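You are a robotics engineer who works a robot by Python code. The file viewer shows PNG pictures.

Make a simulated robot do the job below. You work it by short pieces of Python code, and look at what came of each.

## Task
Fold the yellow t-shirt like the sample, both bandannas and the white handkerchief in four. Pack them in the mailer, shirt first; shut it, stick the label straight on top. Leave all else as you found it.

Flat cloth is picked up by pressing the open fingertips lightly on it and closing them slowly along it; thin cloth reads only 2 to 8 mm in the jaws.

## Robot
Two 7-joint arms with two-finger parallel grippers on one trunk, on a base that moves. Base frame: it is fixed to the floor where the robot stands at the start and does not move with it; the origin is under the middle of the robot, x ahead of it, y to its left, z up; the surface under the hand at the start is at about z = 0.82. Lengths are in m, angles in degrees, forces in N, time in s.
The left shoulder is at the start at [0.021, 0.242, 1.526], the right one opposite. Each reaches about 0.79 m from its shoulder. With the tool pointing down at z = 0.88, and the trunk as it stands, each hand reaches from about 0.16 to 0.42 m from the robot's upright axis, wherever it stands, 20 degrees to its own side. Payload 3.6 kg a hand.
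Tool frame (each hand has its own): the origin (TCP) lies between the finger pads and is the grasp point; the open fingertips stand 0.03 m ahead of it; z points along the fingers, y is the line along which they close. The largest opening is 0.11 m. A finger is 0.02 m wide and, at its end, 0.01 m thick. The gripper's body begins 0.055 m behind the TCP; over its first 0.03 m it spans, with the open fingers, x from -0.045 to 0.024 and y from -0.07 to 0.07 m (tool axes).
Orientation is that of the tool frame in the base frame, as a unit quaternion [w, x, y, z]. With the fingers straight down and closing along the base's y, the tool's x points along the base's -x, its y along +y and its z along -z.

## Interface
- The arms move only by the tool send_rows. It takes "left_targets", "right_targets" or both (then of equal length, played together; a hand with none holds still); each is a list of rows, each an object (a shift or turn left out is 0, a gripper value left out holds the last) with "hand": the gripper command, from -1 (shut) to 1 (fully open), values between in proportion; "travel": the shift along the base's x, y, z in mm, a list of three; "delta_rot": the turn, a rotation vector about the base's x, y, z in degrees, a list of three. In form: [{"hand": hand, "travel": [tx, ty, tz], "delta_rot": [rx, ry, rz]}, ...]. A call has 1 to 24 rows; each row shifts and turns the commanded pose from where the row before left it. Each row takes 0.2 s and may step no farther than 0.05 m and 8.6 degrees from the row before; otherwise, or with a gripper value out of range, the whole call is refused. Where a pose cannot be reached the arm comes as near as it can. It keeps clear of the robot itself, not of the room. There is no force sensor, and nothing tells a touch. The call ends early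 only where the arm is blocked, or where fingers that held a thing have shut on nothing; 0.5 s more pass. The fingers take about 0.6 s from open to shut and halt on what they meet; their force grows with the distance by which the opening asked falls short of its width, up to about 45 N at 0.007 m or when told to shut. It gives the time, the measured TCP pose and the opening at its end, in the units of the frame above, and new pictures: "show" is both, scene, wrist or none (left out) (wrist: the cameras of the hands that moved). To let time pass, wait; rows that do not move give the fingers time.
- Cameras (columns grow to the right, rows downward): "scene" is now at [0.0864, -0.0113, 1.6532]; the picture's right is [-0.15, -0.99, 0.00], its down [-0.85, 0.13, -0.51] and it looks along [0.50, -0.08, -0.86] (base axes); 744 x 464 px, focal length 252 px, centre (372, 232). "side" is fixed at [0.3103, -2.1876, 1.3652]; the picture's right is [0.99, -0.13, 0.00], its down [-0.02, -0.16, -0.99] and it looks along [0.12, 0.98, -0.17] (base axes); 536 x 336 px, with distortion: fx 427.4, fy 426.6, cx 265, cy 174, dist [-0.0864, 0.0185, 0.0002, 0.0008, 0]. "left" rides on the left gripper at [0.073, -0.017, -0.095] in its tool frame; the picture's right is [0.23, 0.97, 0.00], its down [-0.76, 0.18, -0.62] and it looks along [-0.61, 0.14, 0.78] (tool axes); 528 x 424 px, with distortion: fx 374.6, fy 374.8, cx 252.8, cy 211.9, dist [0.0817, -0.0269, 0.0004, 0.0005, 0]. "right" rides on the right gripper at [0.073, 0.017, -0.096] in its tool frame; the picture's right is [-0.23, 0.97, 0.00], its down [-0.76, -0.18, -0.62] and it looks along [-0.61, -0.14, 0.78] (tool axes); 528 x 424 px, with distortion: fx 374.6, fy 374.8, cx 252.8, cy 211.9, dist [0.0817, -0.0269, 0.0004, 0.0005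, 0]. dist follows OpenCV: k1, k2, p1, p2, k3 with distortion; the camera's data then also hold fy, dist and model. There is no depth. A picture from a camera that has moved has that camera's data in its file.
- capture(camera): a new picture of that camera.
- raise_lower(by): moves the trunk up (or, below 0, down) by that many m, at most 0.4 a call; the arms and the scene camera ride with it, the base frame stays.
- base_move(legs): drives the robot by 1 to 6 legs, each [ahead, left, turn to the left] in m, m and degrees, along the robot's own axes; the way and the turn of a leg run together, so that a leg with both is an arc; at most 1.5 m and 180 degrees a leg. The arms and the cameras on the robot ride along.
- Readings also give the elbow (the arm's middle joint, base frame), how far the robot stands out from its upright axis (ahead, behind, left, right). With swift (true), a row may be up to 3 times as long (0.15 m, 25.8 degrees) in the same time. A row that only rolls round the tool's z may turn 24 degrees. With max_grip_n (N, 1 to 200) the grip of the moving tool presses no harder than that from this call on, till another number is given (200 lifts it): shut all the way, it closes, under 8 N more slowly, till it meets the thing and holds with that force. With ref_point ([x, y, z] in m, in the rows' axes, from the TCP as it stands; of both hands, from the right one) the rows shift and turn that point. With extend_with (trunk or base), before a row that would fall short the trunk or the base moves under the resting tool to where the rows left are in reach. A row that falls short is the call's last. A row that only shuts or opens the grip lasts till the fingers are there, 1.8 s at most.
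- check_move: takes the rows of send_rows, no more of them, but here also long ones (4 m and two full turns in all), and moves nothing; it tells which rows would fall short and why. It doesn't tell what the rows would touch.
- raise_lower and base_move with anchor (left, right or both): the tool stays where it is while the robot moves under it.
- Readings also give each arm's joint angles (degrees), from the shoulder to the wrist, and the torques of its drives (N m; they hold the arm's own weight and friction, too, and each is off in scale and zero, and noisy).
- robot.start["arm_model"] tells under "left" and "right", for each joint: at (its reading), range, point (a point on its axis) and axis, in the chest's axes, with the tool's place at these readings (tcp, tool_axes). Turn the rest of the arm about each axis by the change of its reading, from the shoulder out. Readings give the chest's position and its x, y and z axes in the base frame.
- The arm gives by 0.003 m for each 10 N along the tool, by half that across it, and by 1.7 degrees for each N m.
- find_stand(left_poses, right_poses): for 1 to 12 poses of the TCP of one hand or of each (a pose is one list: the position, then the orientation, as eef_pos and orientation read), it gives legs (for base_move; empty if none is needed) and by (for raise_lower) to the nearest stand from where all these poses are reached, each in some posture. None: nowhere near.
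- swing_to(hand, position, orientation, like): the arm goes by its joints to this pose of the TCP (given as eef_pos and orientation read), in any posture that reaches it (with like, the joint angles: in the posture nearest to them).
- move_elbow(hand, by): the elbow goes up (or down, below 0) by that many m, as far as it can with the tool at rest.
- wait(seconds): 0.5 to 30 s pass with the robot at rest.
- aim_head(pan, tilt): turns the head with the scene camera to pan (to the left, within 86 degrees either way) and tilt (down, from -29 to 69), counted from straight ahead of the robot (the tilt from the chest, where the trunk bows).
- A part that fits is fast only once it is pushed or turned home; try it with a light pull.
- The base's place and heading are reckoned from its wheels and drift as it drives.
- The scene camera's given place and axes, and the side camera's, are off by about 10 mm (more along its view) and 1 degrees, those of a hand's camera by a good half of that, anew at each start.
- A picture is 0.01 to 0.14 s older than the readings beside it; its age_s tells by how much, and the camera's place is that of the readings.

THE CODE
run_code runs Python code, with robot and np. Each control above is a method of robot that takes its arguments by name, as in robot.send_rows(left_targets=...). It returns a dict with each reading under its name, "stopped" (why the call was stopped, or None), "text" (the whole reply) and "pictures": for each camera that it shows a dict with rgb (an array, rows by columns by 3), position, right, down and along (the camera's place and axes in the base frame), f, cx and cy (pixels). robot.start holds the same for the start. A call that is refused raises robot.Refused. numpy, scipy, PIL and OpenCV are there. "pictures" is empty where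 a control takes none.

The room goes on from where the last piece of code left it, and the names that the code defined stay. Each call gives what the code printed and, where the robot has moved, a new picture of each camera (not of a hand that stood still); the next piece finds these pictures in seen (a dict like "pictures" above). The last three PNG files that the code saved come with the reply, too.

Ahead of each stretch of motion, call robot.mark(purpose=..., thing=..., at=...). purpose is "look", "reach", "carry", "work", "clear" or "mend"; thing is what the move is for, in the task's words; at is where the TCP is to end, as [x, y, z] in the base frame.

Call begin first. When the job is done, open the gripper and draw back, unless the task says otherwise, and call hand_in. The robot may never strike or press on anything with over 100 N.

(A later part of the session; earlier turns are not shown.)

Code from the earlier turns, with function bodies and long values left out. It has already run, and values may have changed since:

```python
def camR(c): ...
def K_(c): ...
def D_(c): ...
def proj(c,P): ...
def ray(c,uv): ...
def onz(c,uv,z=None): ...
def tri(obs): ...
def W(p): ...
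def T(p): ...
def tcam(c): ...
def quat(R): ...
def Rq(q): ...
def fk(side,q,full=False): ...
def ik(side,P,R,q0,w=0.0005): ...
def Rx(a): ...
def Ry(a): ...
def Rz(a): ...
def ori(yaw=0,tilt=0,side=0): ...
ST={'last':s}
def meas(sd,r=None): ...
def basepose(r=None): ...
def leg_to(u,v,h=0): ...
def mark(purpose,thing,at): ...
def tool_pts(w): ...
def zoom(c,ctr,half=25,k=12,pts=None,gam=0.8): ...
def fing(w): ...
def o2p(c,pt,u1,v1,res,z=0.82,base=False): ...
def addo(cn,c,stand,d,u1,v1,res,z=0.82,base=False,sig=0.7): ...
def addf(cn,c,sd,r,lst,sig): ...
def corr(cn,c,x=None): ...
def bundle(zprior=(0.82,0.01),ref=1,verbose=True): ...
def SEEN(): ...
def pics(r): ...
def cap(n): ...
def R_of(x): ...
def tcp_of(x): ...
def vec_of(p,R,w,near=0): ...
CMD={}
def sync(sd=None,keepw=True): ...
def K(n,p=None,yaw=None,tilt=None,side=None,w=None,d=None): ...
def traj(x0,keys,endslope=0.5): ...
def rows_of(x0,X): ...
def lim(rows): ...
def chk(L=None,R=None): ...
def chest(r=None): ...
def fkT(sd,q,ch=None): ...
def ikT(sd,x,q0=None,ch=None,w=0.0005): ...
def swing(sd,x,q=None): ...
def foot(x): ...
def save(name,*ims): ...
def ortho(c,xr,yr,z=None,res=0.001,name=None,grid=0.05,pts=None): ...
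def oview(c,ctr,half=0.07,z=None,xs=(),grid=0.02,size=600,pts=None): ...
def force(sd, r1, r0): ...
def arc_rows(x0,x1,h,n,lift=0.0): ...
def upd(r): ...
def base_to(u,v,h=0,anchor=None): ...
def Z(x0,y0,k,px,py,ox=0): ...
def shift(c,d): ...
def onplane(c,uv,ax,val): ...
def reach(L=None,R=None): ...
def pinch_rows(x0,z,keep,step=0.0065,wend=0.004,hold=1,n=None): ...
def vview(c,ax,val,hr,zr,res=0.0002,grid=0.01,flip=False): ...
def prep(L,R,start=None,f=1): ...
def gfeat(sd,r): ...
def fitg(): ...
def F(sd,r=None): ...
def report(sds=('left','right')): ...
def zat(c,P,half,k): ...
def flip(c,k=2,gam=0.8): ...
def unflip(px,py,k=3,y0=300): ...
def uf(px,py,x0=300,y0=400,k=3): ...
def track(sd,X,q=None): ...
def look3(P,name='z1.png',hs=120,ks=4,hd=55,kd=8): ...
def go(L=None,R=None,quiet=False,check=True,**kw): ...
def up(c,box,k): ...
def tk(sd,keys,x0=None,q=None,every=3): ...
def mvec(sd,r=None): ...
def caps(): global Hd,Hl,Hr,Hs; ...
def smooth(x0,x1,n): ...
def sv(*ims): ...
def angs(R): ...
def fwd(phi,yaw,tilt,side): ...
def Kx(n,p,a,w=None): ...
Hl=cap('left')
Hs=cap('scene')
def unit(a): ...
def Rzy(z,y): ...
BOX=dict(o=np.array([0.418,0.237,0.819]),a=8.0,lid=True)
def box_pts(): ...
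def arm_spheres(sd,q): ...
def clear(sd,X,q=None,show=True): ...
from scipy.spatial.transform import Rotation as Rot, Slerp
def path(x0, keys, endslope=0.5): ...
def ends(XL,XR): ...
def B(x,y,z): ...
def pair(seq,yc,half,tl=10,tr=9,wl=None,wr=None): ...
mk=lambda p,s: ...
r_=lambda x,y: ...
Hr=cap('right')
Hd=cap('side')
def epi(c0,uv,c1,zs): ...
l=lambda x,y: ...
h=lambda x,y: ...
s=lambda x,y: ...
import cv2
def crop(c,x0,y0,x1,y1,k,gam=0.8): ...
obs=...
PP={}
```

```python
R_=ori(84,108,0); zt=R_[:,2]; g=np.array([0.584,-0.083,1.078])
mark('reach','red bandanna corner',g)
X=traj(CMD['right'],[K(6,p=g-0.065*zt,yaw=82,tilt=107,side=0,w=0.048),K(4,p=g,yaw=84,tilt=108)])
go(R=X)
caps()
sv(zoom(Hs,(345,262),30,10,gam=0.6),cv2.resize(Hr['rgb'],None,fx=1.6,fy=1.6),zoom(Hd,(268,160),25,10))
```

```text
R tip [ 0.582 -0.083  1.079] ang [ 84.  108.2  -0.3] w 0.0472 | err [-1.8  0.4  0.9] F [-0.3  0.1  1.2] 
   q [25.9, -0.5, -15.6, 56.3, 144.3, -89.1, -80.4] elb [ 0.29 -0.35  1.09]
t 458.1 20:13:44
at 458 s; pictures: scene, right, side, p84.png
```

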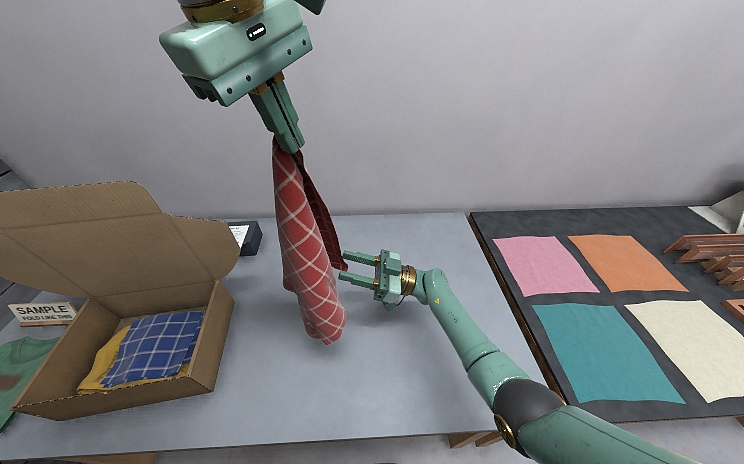

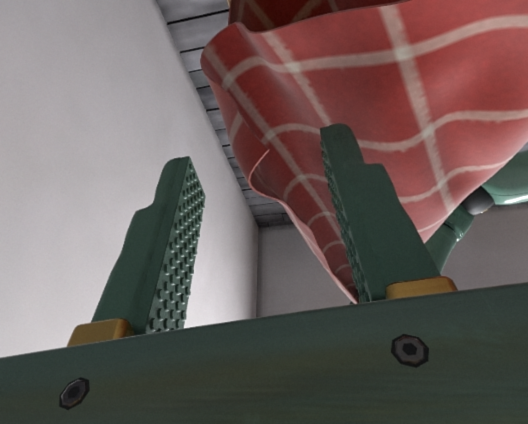

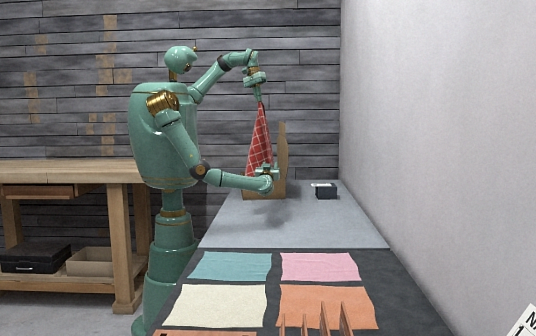

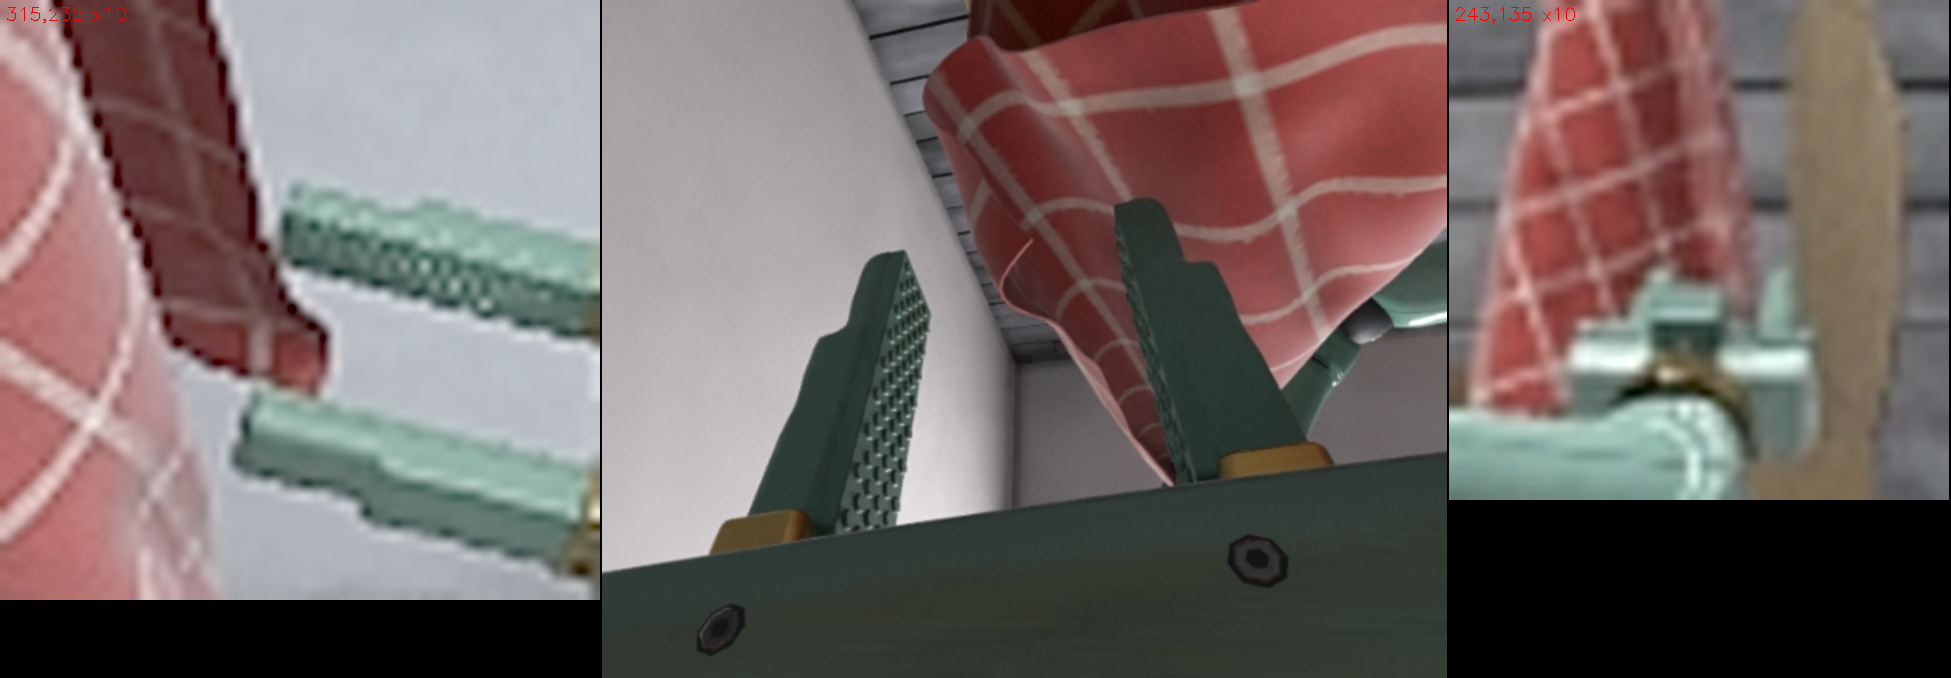

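```python
xr=mvec('right'); Rr=R_of(xr)
for k_,(a,b) in {'corner':((346,270.7),(269,150)),'kink':((347.3,265.0),(251,181))}.items():
    p,e=tri([(Hs,a),(Hr,b)]); print(k_,np.round(p,4),e,'tool(from tip)',np.round(Rr.T@(p-xr[:3]),4))
# where the head sees the finger tips vs. model
for s in (1,-1):
    for xx in (-0.01,0.01):
        P=xr[:3]+Rr@np.array([xx,s*0.0236,0]); print(s,xx,np.round((proj(Hs,P)[0]-np.array([315,232])+.5)*10),np.round(proj(Hr,P)[0]))
```

```text
corner [ 0.575 -0.094  1.059] [array([-0.1,  0.2]), array([-0.9,  1.3])] tool(from tip) [ 0.015  0.006 -0.018]
kink [ 0.583 -0.098  1.069] [array([-0.1,  0.1]), array([-0.7,  1.1])] tool(from tip) [ 0.004 -0.003 -0.017]
1 -0.01 [250. 375.] [326. 175.]
1 0.01 [228. 428.] [320. 128.]
-1 -0.01 [282. 206.] [208. 198.]
-1 0.01 [261. 260.] [192. 155.]
at 458 s; pictures: none, as the robot has not moved
```

```python
g=CMD['right'][:3]+Rr@np.array([0.005,0.0,0.004])
X=traj(CMD['right'],[K(2,p=g,w=0.03),K(3,w=0.0),K(1,w=0.0)])
go(R=X,max_grip_n=200)
caps()
sv(zoom(Hs,(345,262),30,10,gam=0.6),cv2.resize(Hr['rgb'],None,fx=1.6,fy=1.6))
```

```text
R tip [ 0.582 -0.078  1.075] ang [ 84.  108.2  -0.3] w 0.0018 | err [-2.6 -0.   0.8] F [-0.4 -1.1  0.8] 
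   q [26.1, -1.2, -15.5, 54.9, 144.1, -89.2, -81.3] elb [ 0.29 -0.35  1.09]
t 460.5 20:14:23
at 461 s; pictures: scene, right, side, p85.png
```

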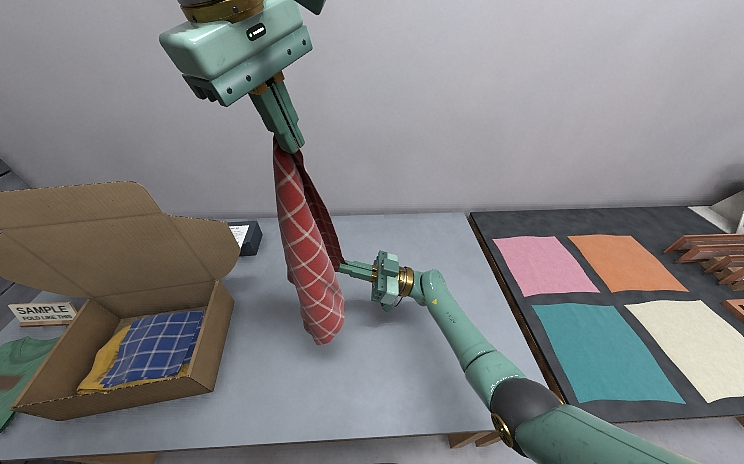

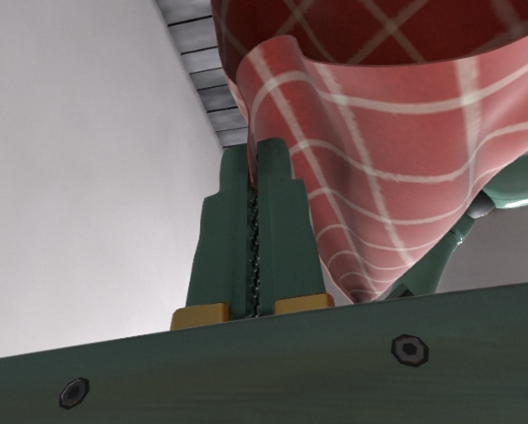

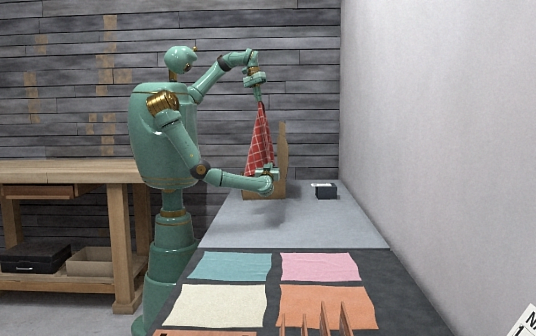

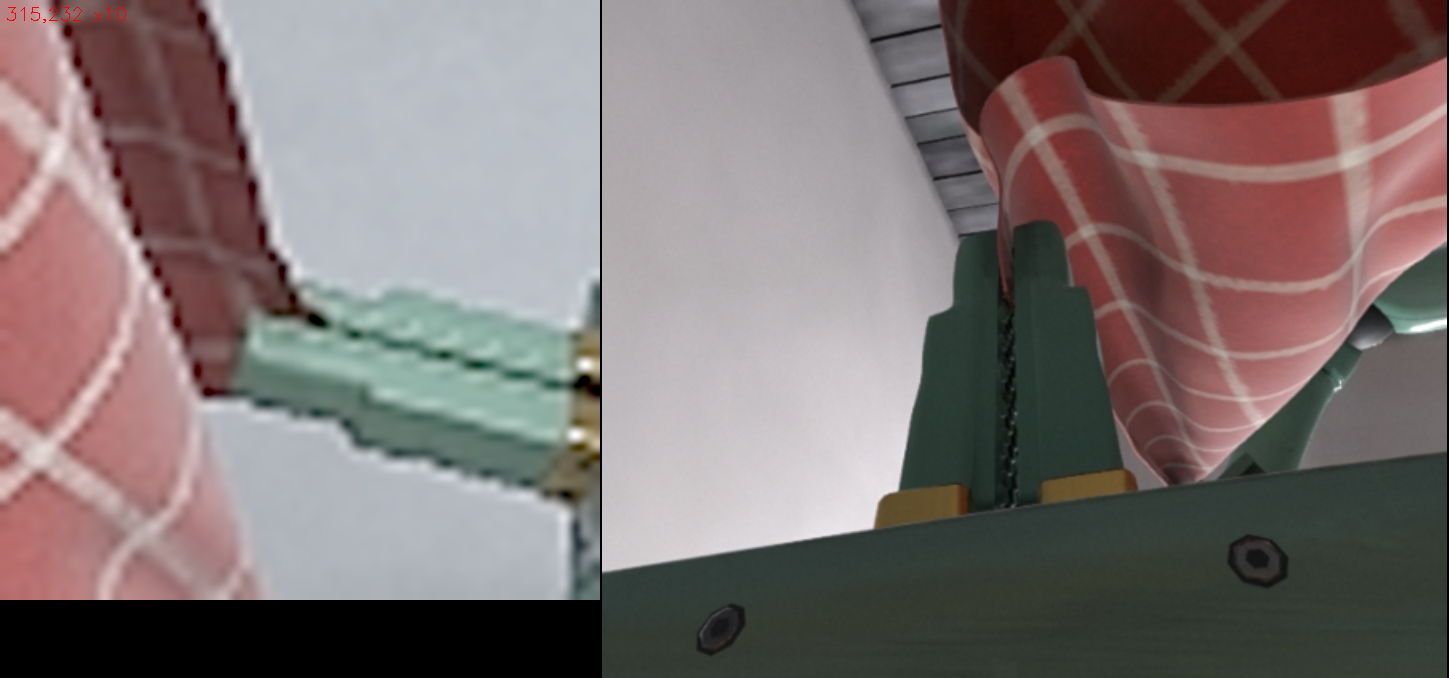

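```python
print(BOX)
xl0,xr0=CMD['left'].copy(),CMD['right'].copy()
print(np.linalg.norm(xl0[:3]-xr0[:3]))
```

```text
{'o': array([0.419, 0.234, 0.819]), 'a': 7.3, 'lid': True}
0.30176988661701476
at 461 s; pictures: none, as the robot has not moved
```

```python
VL,VR=-0.030,-0.326
def spread(xl0,xr0,pl1,pr1,al1,ar1,n,bump=0.04,slack=0.010):
    d0=xr0[:3]-xl0[:3]; d1=np.array(pr1)-np.array(pl1); m0=(xr0[:3]+xl0[:3])/2; m1=(np.array(pr1)+np.array(pl1))/2
    om=np.arccos(unit(d0)@unit(d1)); XL=[];XR=[]
    SL=Slerp([0,1],Rot.from_matrix([R_of(xl0),ori(*al1)])); SR=Slerp([0,1],Rot.from_matrix([R_of(xr0),ori(*ar1)]))
    for i in range(1,n+1):
        t=i/n; s=0.5*t+0.5*(3*t*t-2*t**3)
        d=(np.sin((1-s)*om)*unit(d0)+np.sin(s*om)*unit(d1))/np.sin(om)
        L_=(1-s)*np.linalg.norm(d0)+s*np.linalg.norm(d1)-slack*np.sin(np.pi*s)**0.7
        m=(1-s)*m0+s*m1+np.array([0,0,bump*np.sin(np.pi*s)])
        XL.append(np.r_[m-d*L_/2,angs(SL(s).as_matrix()),0]); XR.append(np.r_[m+d*L_/2,angs(SR(s).as_matrix()),0])
    return np.array(XL),np.array(XR)
XL,XR=spread(xl0,xr0,(0.43,VL,1.17),(0.43,VR,1.195),(-12,0,-27),fwd(8,80,28,0),18)
for sd,X in(('left',XL),('right',XR)):
    o=track(sd,X)
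    for i in range(2,18,3): print(sd[0],np.round(X[i,:3],3),np.round(X[i,3:6]),np.round(o[i,:7]),np.round(o[i,7:],3))
    ST['q'+sd]=o[-1,:7]
seq=[(2,0.495,1.150,10),(2,0.57,1.105,14),(2,0.63,1.045,18),(2,0.675,0.985,22)]
XL2=traj(XL[-1],[Kx(n,(u,VL,z-0.03),(-12,0,-27-6*(p-8)/14)) for n,u,z,p in seq]); XR2=traj(XR[-1],[Kx(n,(u,VR,z),fwd(p,80,25,0)) for n,u,z,p in seq])
o=clear('left',XL2,ST['qleft']); o=clear('right',XR2,ST['qright'])
```

```text
l [ 0.516 -0.037  1.372] [ 44.  -2. -16.] [ 141.   31. -112.  102.  154.  -87.  133.] [0. 0.]
l [ 0.496 -0.021  1.364] [ 33.  -2. -18.] [ 139.   38. -108.  108.  153.  -87.  123.] [0. 0.]
l [ 0.475 -0.01   1.334] [ 20.  -2. -21.] [ 133.   45. -105.  115.  149.  -84.  111.] [0. 0.]
l [ 0.456 -0.01   1.279] [  7.  -2. -23.] [ 123.   50. -103.  123.  142.  -78.   98.] [0. 0.]
l [ 0.44  -0.019  1.217] [ -4.  -1. -26.] [ 113.   51. -104.  126.  133.  -72.   86.] [0. 0.]
l [ 0.43 -0.03  1.17] [-12.   0. -27.] [ 105.   49. -104.  127.  126.  -67.   78.] [0. 0.]
r [ 0.568 -0.118  1.092] [-101.   81. -176.] [ 21.   9. -18.  76. 135. -81. -69.] [0. 0.]
r [ 0.543 -0.174  1.121] [ 99.  84. -17.] [ 17.  23. -18.  98. 125. -75. -51.] [0. 0.]
r [ 0.512 -0.232  1.151] [89. 68. -9.] [ 18.  40. -17. 115. 118. -75. -32.] [0. 0.]
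r [ 0.479 -0.279  1.174] [86. 52. -8.] [ 22.  55. -17. 128. 117. -80. -15.] [0. 0.]
r [ 0.45  -0.31   1.187] [85. 39. -9.] [ 29.  65. -20. 136. 118. -88.  -1.] [0. 0.]
r [ 0.43  -0.326  1.195] [84. 29. -9.] [ 38.  69. -25. 141. 121. -97.  10.] [0. 0.]
left clear {'fore': (np.float64(0.028), 6), 'wrist': (np.float64(0.036), 6)} q_end [ 70.   2. -89.  11. 144. -85.  11.] maxerr [1.65 1.73]
right clear {} q_end [ 36.  31. -33.  81.  78. -76. -44.] maxerr [0. 0.]
at 461 s; pictures: none, as the robot has not moved
```

```python
def cont(X,x0):
    prev=np.array(x0[3:6])
    for i in range(len(X)):
        a=X[i,3:6].copy(); b=np.array([a[0]+180,180-a[1],a[2]+180])
        a,b=[c+360*np.round((prev-c)/360) for c in(a,b)]
        prev=a if np.abs(a-prev).sum()<=np.abs(b-prev).sum() else b; X[i,3:6]=prev
    return X
XL,XR=spread(xl0,xr0,(0.42,VL,1.165),(0.42,VR,1.19),(-12,0,-27),fwd(3,80,28,0),18)
XL=cont(XL,xl0);XR=cont(XR,xr0)
for sd,X in(('left',XL),('right',XR)):
    o=track(sd,X)
    for i in range(2,18,3): print(sd[0],np.round(X[i,:3],3),np.round(X[i,3:6]),np.round(o[i,:7]),np.round(o[i,7:],3))
    ST['q'+sd]=o[-1,:7]
seq=[(2,0.485,1.150,10),(2,0.555,1.105,14),(2,0.615,1.045,18),(2,0.657,0.985,22)]
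XL2=traj(XL[-1],[Kx(n,(u,VL,z-0.03),(-12,3*(p-8)/14,-27-6*(p-8)/14)) for n,u,z,p in seq]); XR2=traj(XR[-1],[Kx(n,(u,VR,z),fwd(p,80,25,0)) for n,u,z,p in seq])
o=clear('left',XL2,ST['qleft']); o=clear('right',XR2,ST['qright'])
print(prep(XL,XR)[2], np.round(np.linalg.norm(XL[:,:3]-XR[:,:3],axis=1),3))
print(reach(XL,XR))
```

```text
l [ 0.514 -0.037  1.372] [ 44.  -2. -16.] [ 141.   31. -112.  103.  154.  -87.  133.] [0. 0.]
l [ 0.493 -0.021  1.363] [ 33.  -2. -18.] [ 139.   38. -108.  109.  153.  -87.  123.] [0. 0.]
l [ 0.47  -0.01   1.331] [ 20.  -2. -21.] [ 133.   45. -105.  117.  149.  -84.  111.] [0. 0.]
l [ 0.449 -0.01   1.275] [  7.  -2. -23.] [ 124.   50. -104.  124.  141.  -78.   98.] [0. 0.]
l [ 0.432 -0.019  1.212] [ -4.  -1. -26.] [ 113.   51. -104.  129.  132.  -71.   87.] [0. 0.]
l [ 0.42  -0.03   1.165] [-12.   0. -27.] [ 105.   50. -105.  129.  124.  -66.   79.] [0. 0.]
r [ 0.567 -0.118  1.092] [83. 98.  0.] [ 21.   9. -18.  76. 135. -81. -69.] [0. 0.]
r [ 0.54  -0.174  1.119] [85. 84. -2.] [ 17.  24. -19.  98. 125. -75. -50.] [0. 0.]
r [ 0.507 -0.232  1.149] [83. 68. -2.] [ 18.  41. -18. 115. 120. -76. -30.] [0. 0.]
r [ 0.472 -0.279  1.17 ] [83. 52. -2.] [ 23.  56. -19. 127. 120. -81. -14.] [0. 0.]
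r [ 0.441 -0.31   1.183] [82. 38. -3.] [ 31.  66. -23. 135. 122. -90.   0.] [0. 0.]
r [ 0.42  -0.326  1.19 ] [82. 28. -3.] [ 40.  69. -28. 139. 125. -99.  12.] [0. 0.]
left clear {'fore': (np.float64(0.028), 7), 'wrist': (np.float64(0.032), 7)} q_end [ 70.  16. -92.  39. 139. -74.  17.] maxerr [0. 0.]
right clear {} q_end [ 33.  33. -32.  86.  77. -76. -41.] maxerr [0. 0.]
18 [0.3   0.298 0.296 0.295 0.293 0.292 0.291 0.29  0.289 0.289 0.289 0.29  0.291 0.292 0.293 0.294 0.295 0.297]
every row is in reach
at 461 s; pictures: scene, side
```

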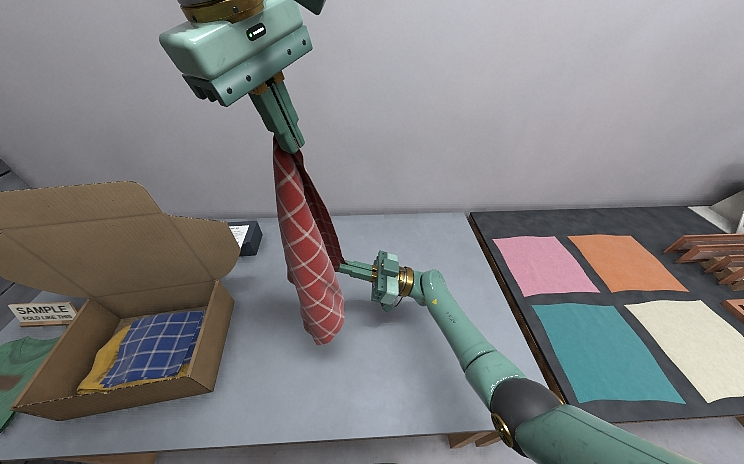

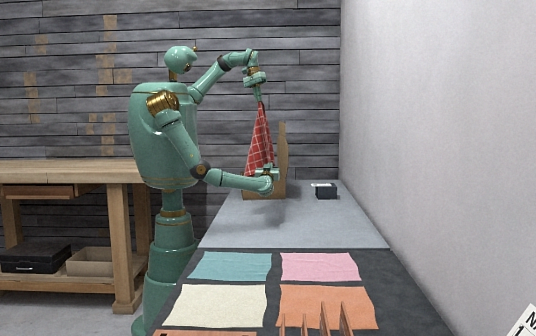

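```python
VL,VR=-0.040,-0.332
XL,XR=spread(xl0,xr0,(0.42,VL,1.165),(0.42,VR,1.19),(-12,0,-27),fwd(3,80,28,0),18)
XL=cont(XL,xl0);XR=cont(XR,xr0)
mark('work','red bandanna',(0.42,VL,1.165))
go(XL,XR)
upd(robot.wait(seconds=1.5))
caps()
sv(crop(Hs,230,160,620,464,3),crop(Hd,200,100,300,220,7))
sv(Hl['rgb'],Hr['rgb'])
```

```text
L tip [ 0.419 -0.041  1.166] ang [-11.9   0.1 -27. ] w 0.0018 | err [-0.8 -0.5  1. ] F [ 0.5 -1.6 -0.6] 
   q [103.4, 48.0, -103.5, 129.2, 122.6, -66.4, 81.7] elb [0.36 0.33 1.4 ]
R tip [ 0.418 -0.332  1.191] ang [81.7 28.7 -4. ] w 0.0018 | err [-1.6 -0.3  1. ] F [-1.2 -0.9  1.1] 
   q [39.6, 71.7, -27.5, 139.9, 125.1, -96.2, 9.0] elb [ 0.23 -0.66  1.29]
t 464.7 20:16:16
at 467 s; pictures: scene, right, left, side, p86.png, p87.png
```

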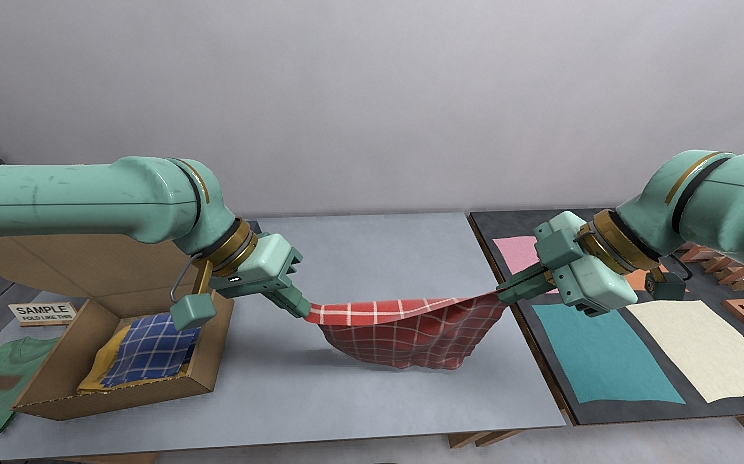

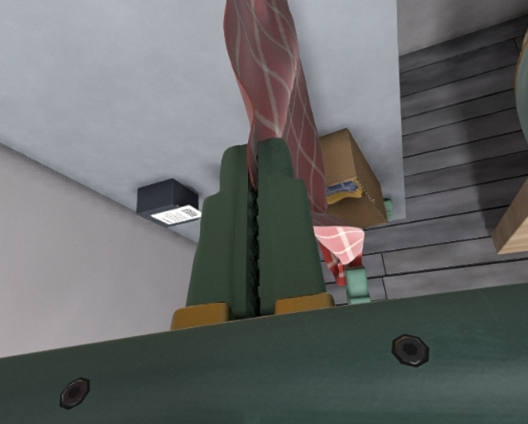

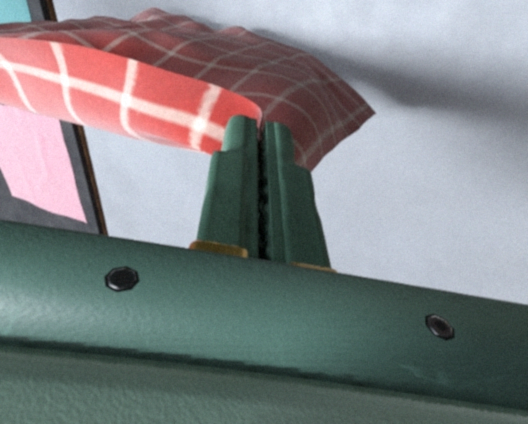

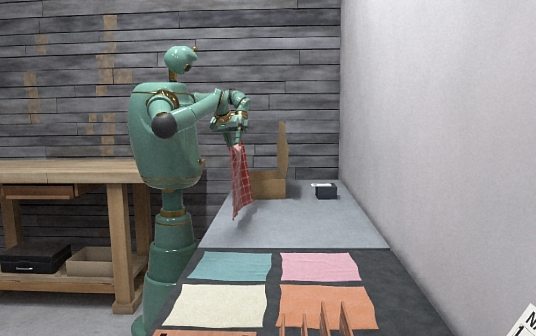

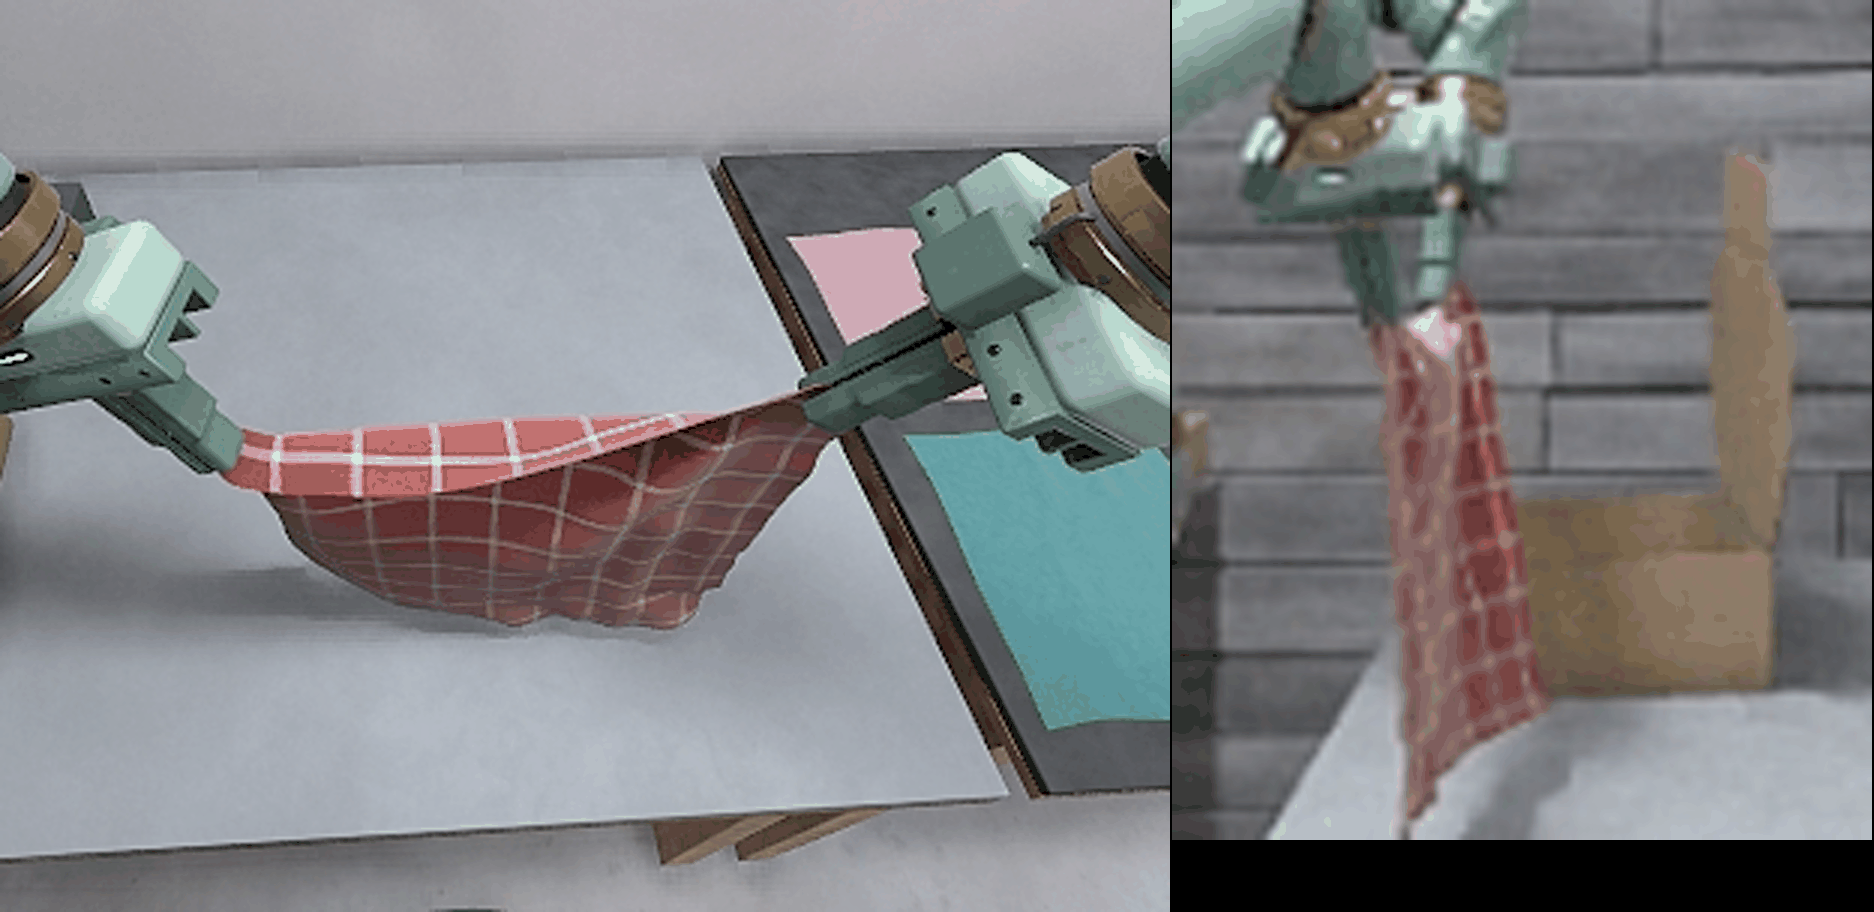

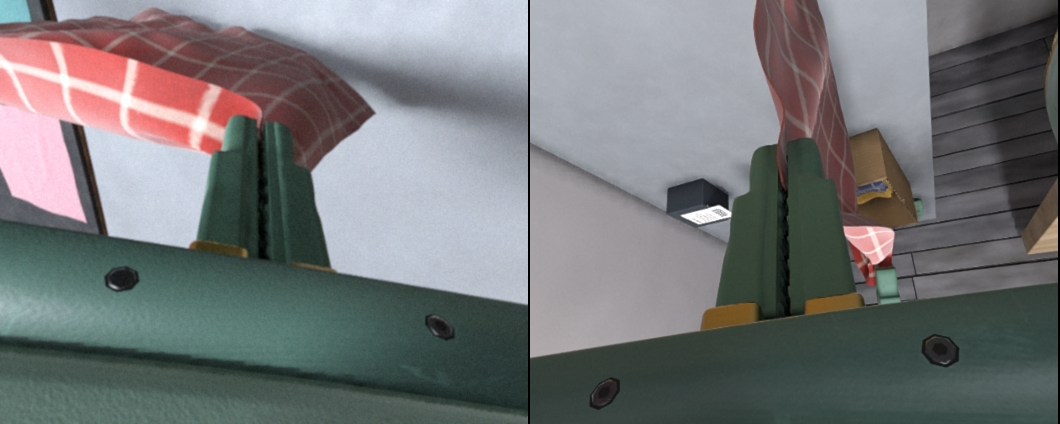

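```python
p,e=tri([(Hl,(375,113)),(Hd,(253.2,201.2))]); print('L hem',np.round(p,3),e,proj(Hs,p)[0])
p,e=tri([(Hl,(375,113)),(Hs,(327,339.5))]); print('L hem',np.round(p,3),e)
p,e=tri([(Hs,(458,369)),(Hd,(232.8,218.8))]); print('R hem',np.round(p,3),e,proj(Hl,p)[0])
# top edge stripes
for px in [(275,492),(357,496),(437,492),(518,476),(595,448),(678,424)]:
    uv=(230+px[0]/3,160+px[1]/3); print(np.round(onz(Hs,[uv],1.165),3))
sv(crop(Hs,300,280,520,380,8))
```

```text
L hem [ 0.495 -0.04   0.875] [array([-0.1,  1.1]), array([-0.2,  0. ])] [328.398 342.383]
L hem [ 0.49  -0.039  0.896] [array([-1.8,  2.9]), array([-0.5,  1.3])]
R hem [ 0.425 -0.348  0.869] [array([-0.8, -2. ]), array([-1. ,  0.2])] [141.786  11.323]
[[ 0.401 -0.071  1.165]]
[[ 0.398 -0.11   1.165]]
[[ 0.398 -0.148  1.165]]
[[ 0.404 -0.188  1.165]]
[[ 0.417 -0.229  1.165]]
[[ 0.428 -0.275  1.165]]
at 467 s; pictures: p88.png
```

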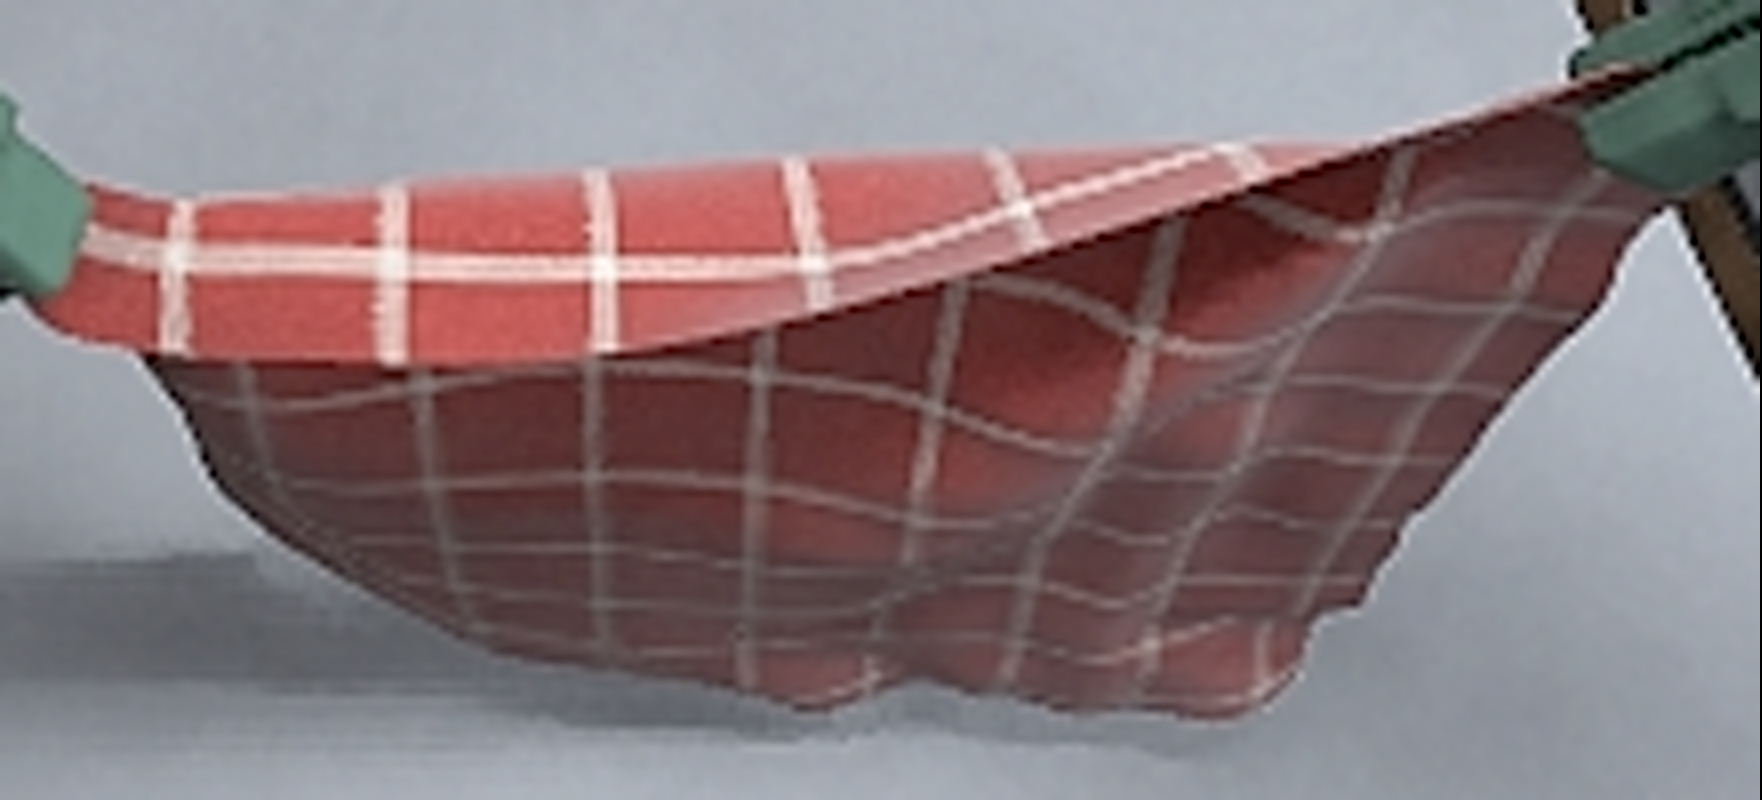

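```python
seq=[(2,0.485,1.142,10),(2,0.555,1.097,14),(2,0.615,1.037,18),(2,0.657,0.977,22)]
XL2=traj(CMD['left'],[Kx(n,(u,VL,z-0.04),(-12,3*(p-8)/14,-27-6*(p-8)/14)) for n,u,z,p in seq]); XR2=traj(CMD['right'],[Kx(n,(u,VR-0.002,z),fwd(p,80,25,0)) for n,u,z,p in seq])
o=clear('left',XL2); print(prep(XL2,XR2)[2])
mark('work','red bandanna',(0.657,VL,0.937))
go(XL2,XR2)
caps()
sv(crop(Hs,260,220,560,420,5))
sv(Hl['rgb'],Hr['rgb'],crop(Hd,220,150,320,235,7))
```

```text
left clear {'fore': (np.float64(0.038), 7), 'wrist': (np.float64(0.042), 7)} q_end [ 67.  11. -90.  32. 138. -74.  15.] maxerr [0. 0.]
stretched 8 -> 9
9
stretched 8 -> 9
L tip [ 0.656 -0.04   0.938] ang [-12.    2.8 -32.9] w 0.0018 | err [-0.6 -0.2  0.8] F [ 0.2 -1.1  0.4] 
   q [67.4, 11.8, -89.4, 33.1, 137.0, -74.3, 15.3] elb [0.42 0.16 1.24]
R tip [ 0.655 -0.334  0.978] ang [ 90.9  26.9 -24.7] w 0.0018 | err [-2.1 -0.4  1.1] F [ 0.4  0.9 -0.1] 
   q [31.4, 33.1, -30.9, 85.6, 77.2, -75.3, -43.2] elb [ 0.29 -0.52  1.14]
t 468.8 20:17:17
at 469 s; pictures: scene, right, left, side, p89.png, p90.png
```

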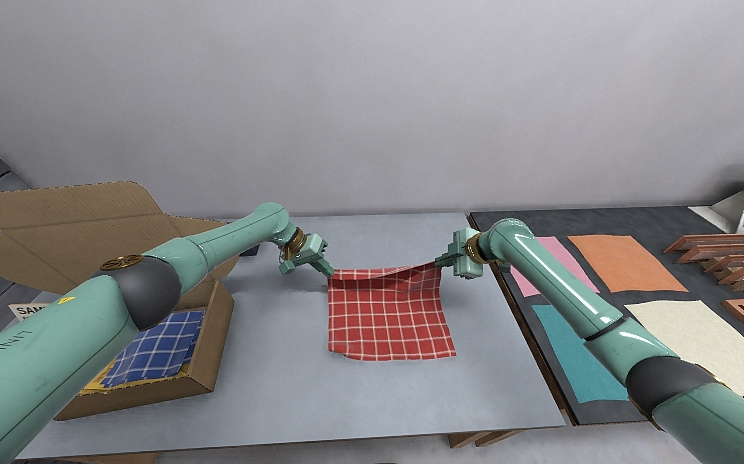

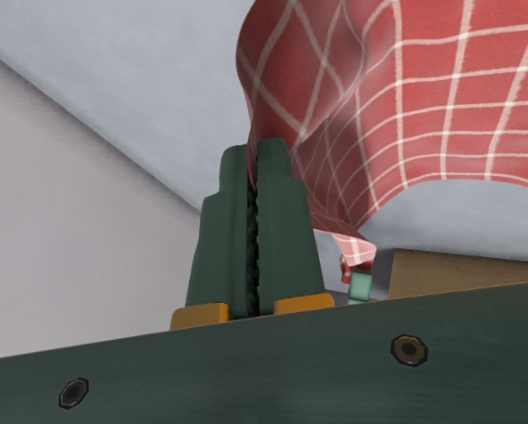

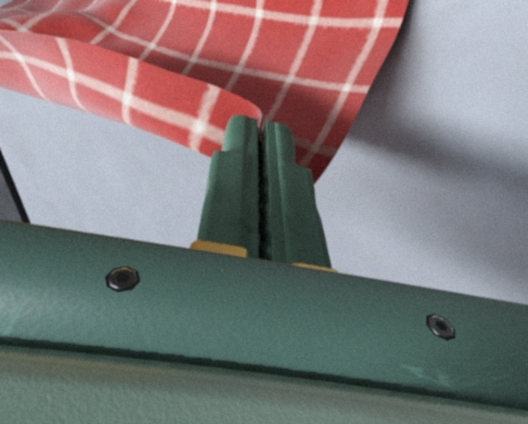

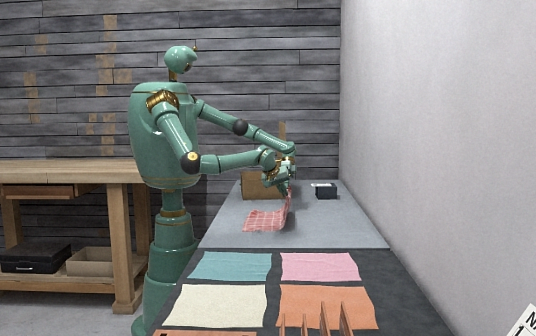

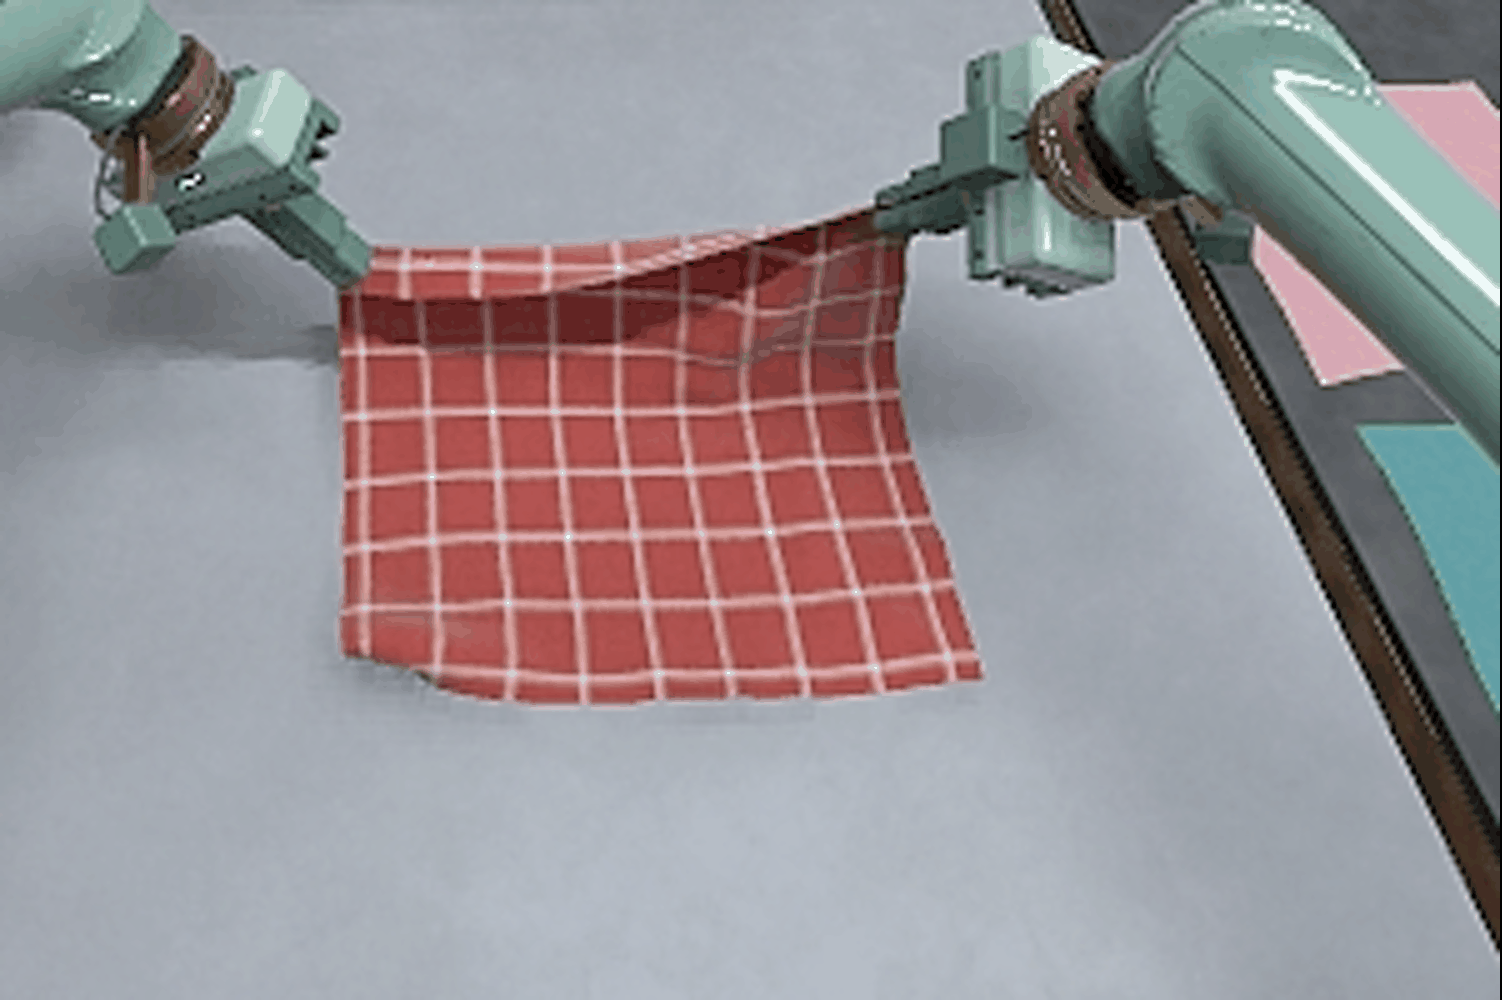

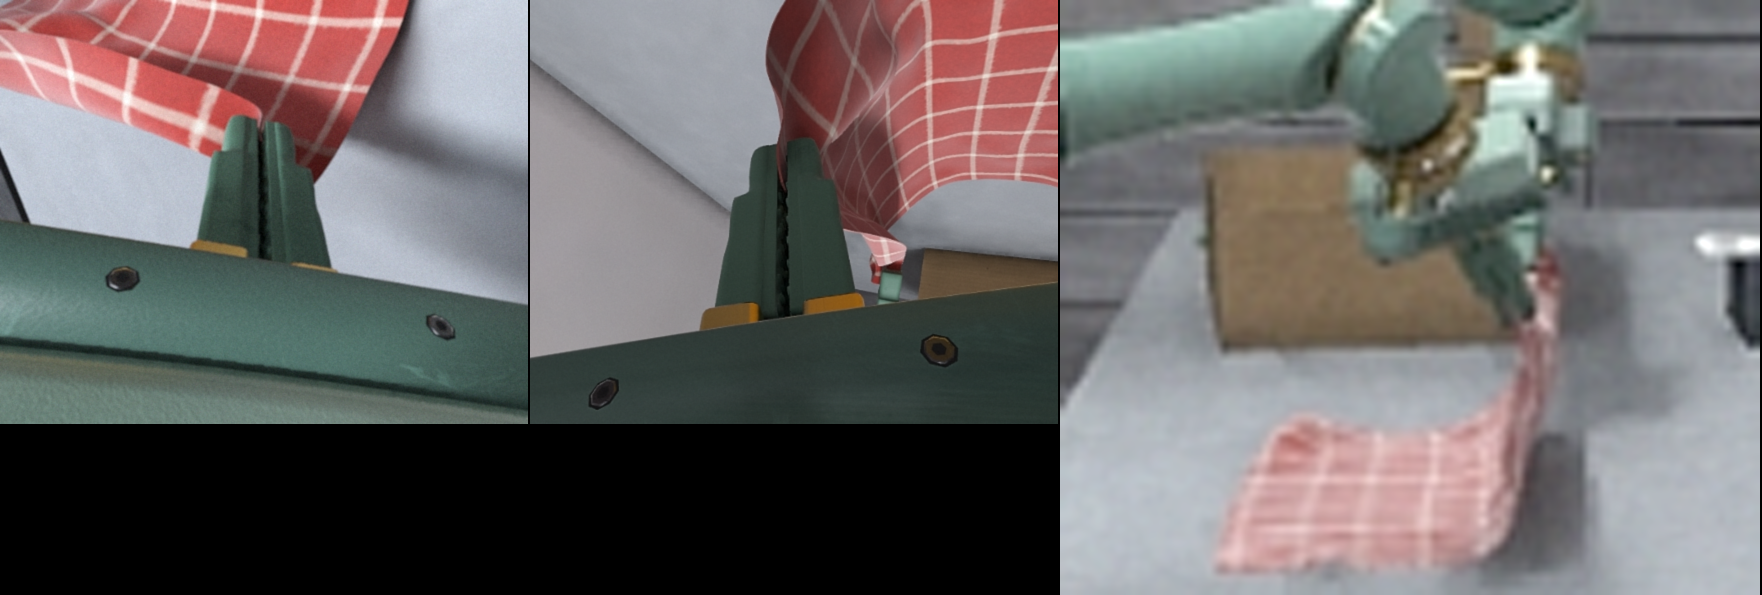

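```python
im=ortho(Hs,(0.40,0.72),(-0.40,0.04),z=0.8205,res=0.0004,name=None,grid=0.05) if False else None
for px in [(342,655),(430,682),(510,700),(660,702),(810,696),(984,680),(342,545),(935,520),(342,415)]:
    print(px,np.round(onz(Hs,[(260+px[0]/5-.5,220+px[1]/5-.5)],0.8205)[0],3))
sv(zoom(Hs,(340,350),20,18,gam=0.7),zoom(Hd,(256,212),14,24,gam=0.9))
```

```text
(342, 655) [ 0.497 -0.032  0.82 ]
(430, 682) [ 0.481 -0.079  0.82 ]
(510, 700) [ 0.47  -0.121  0.82 ]
(660, 702) [ 0.465 -0.199  0.82 ]
(810, 696) [ 0.464 -0.277  0.82 ]
(984, 680) [ 0.467 -0.37   0.82 ]
(342, 545) [ 0.557 -0.028  0.82 ]
(935, 520) [ 0.555 -0.368  0.82 ]
(342, 415) [ 0.639 -0.022  0.82 ]
at 469 s; pictures: p91.png
```

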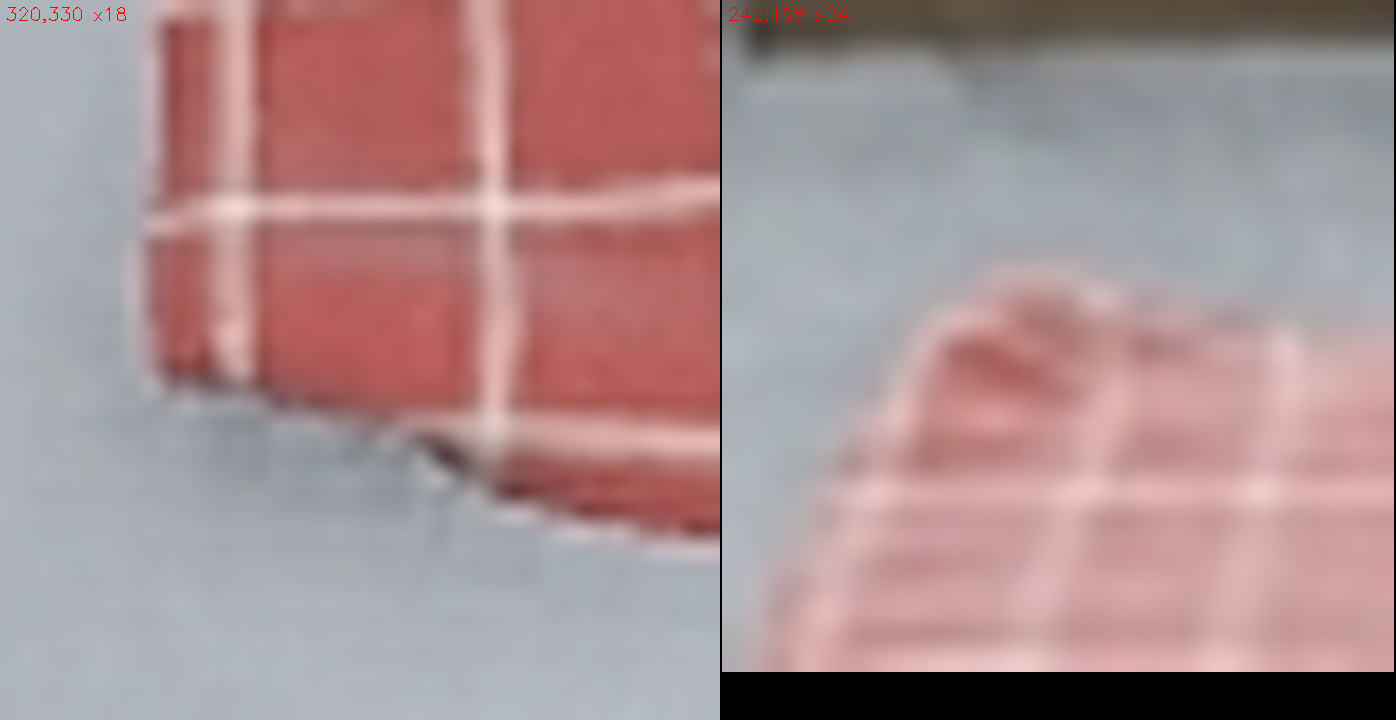

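```python
XL3=traj(CMD['left'],[K(3,d=(0.010,0.002,0.035),tilt=5)]); XR3=traj(CMD['right'],[K(3,d=(0.008,0,0.022))])
o=clear('left',XL3)
go(XL3,XR3)
caps()
sv(crop(Hs,300,240,490,380,6),zoom(Hd,(258,212),14,24,gam=0.9))
```

```text
left clear {'fore': (np.float64(0.031), 2), 'wrist': (np.float64(0.038), 2)} q_end [ 71.  16. -90.  41. 136. -73.  19.] maxerr [0. 0.]
L tip [ 0.666 -0.039  0.972] ang [-11.8   4.8 -33. ] w 0.0018 | err [-0.5 -0.6  0.1] F [-0.1 -0.3  1.2] 
   q [70.5, 16.2, -89.2, 41.8, 135.1, -73.2, 19.8] elb [0.42 0.18 1.25]
R tip [ 0.663 -0.335  1.   ] ang [ 90.9  26.9 -24.6] w 0.0018 | err [-2.3 -0.5  0.5] F [-0.4  0.   0.9] 
   q [34.1, 33.5, -31.1, 86.1, 79.0, -78.2, -40.9] elb [ 0.3  -0.52  1.15]
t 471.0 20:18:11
at 471 s; pictures: scene, right, left, side, p92.png
```

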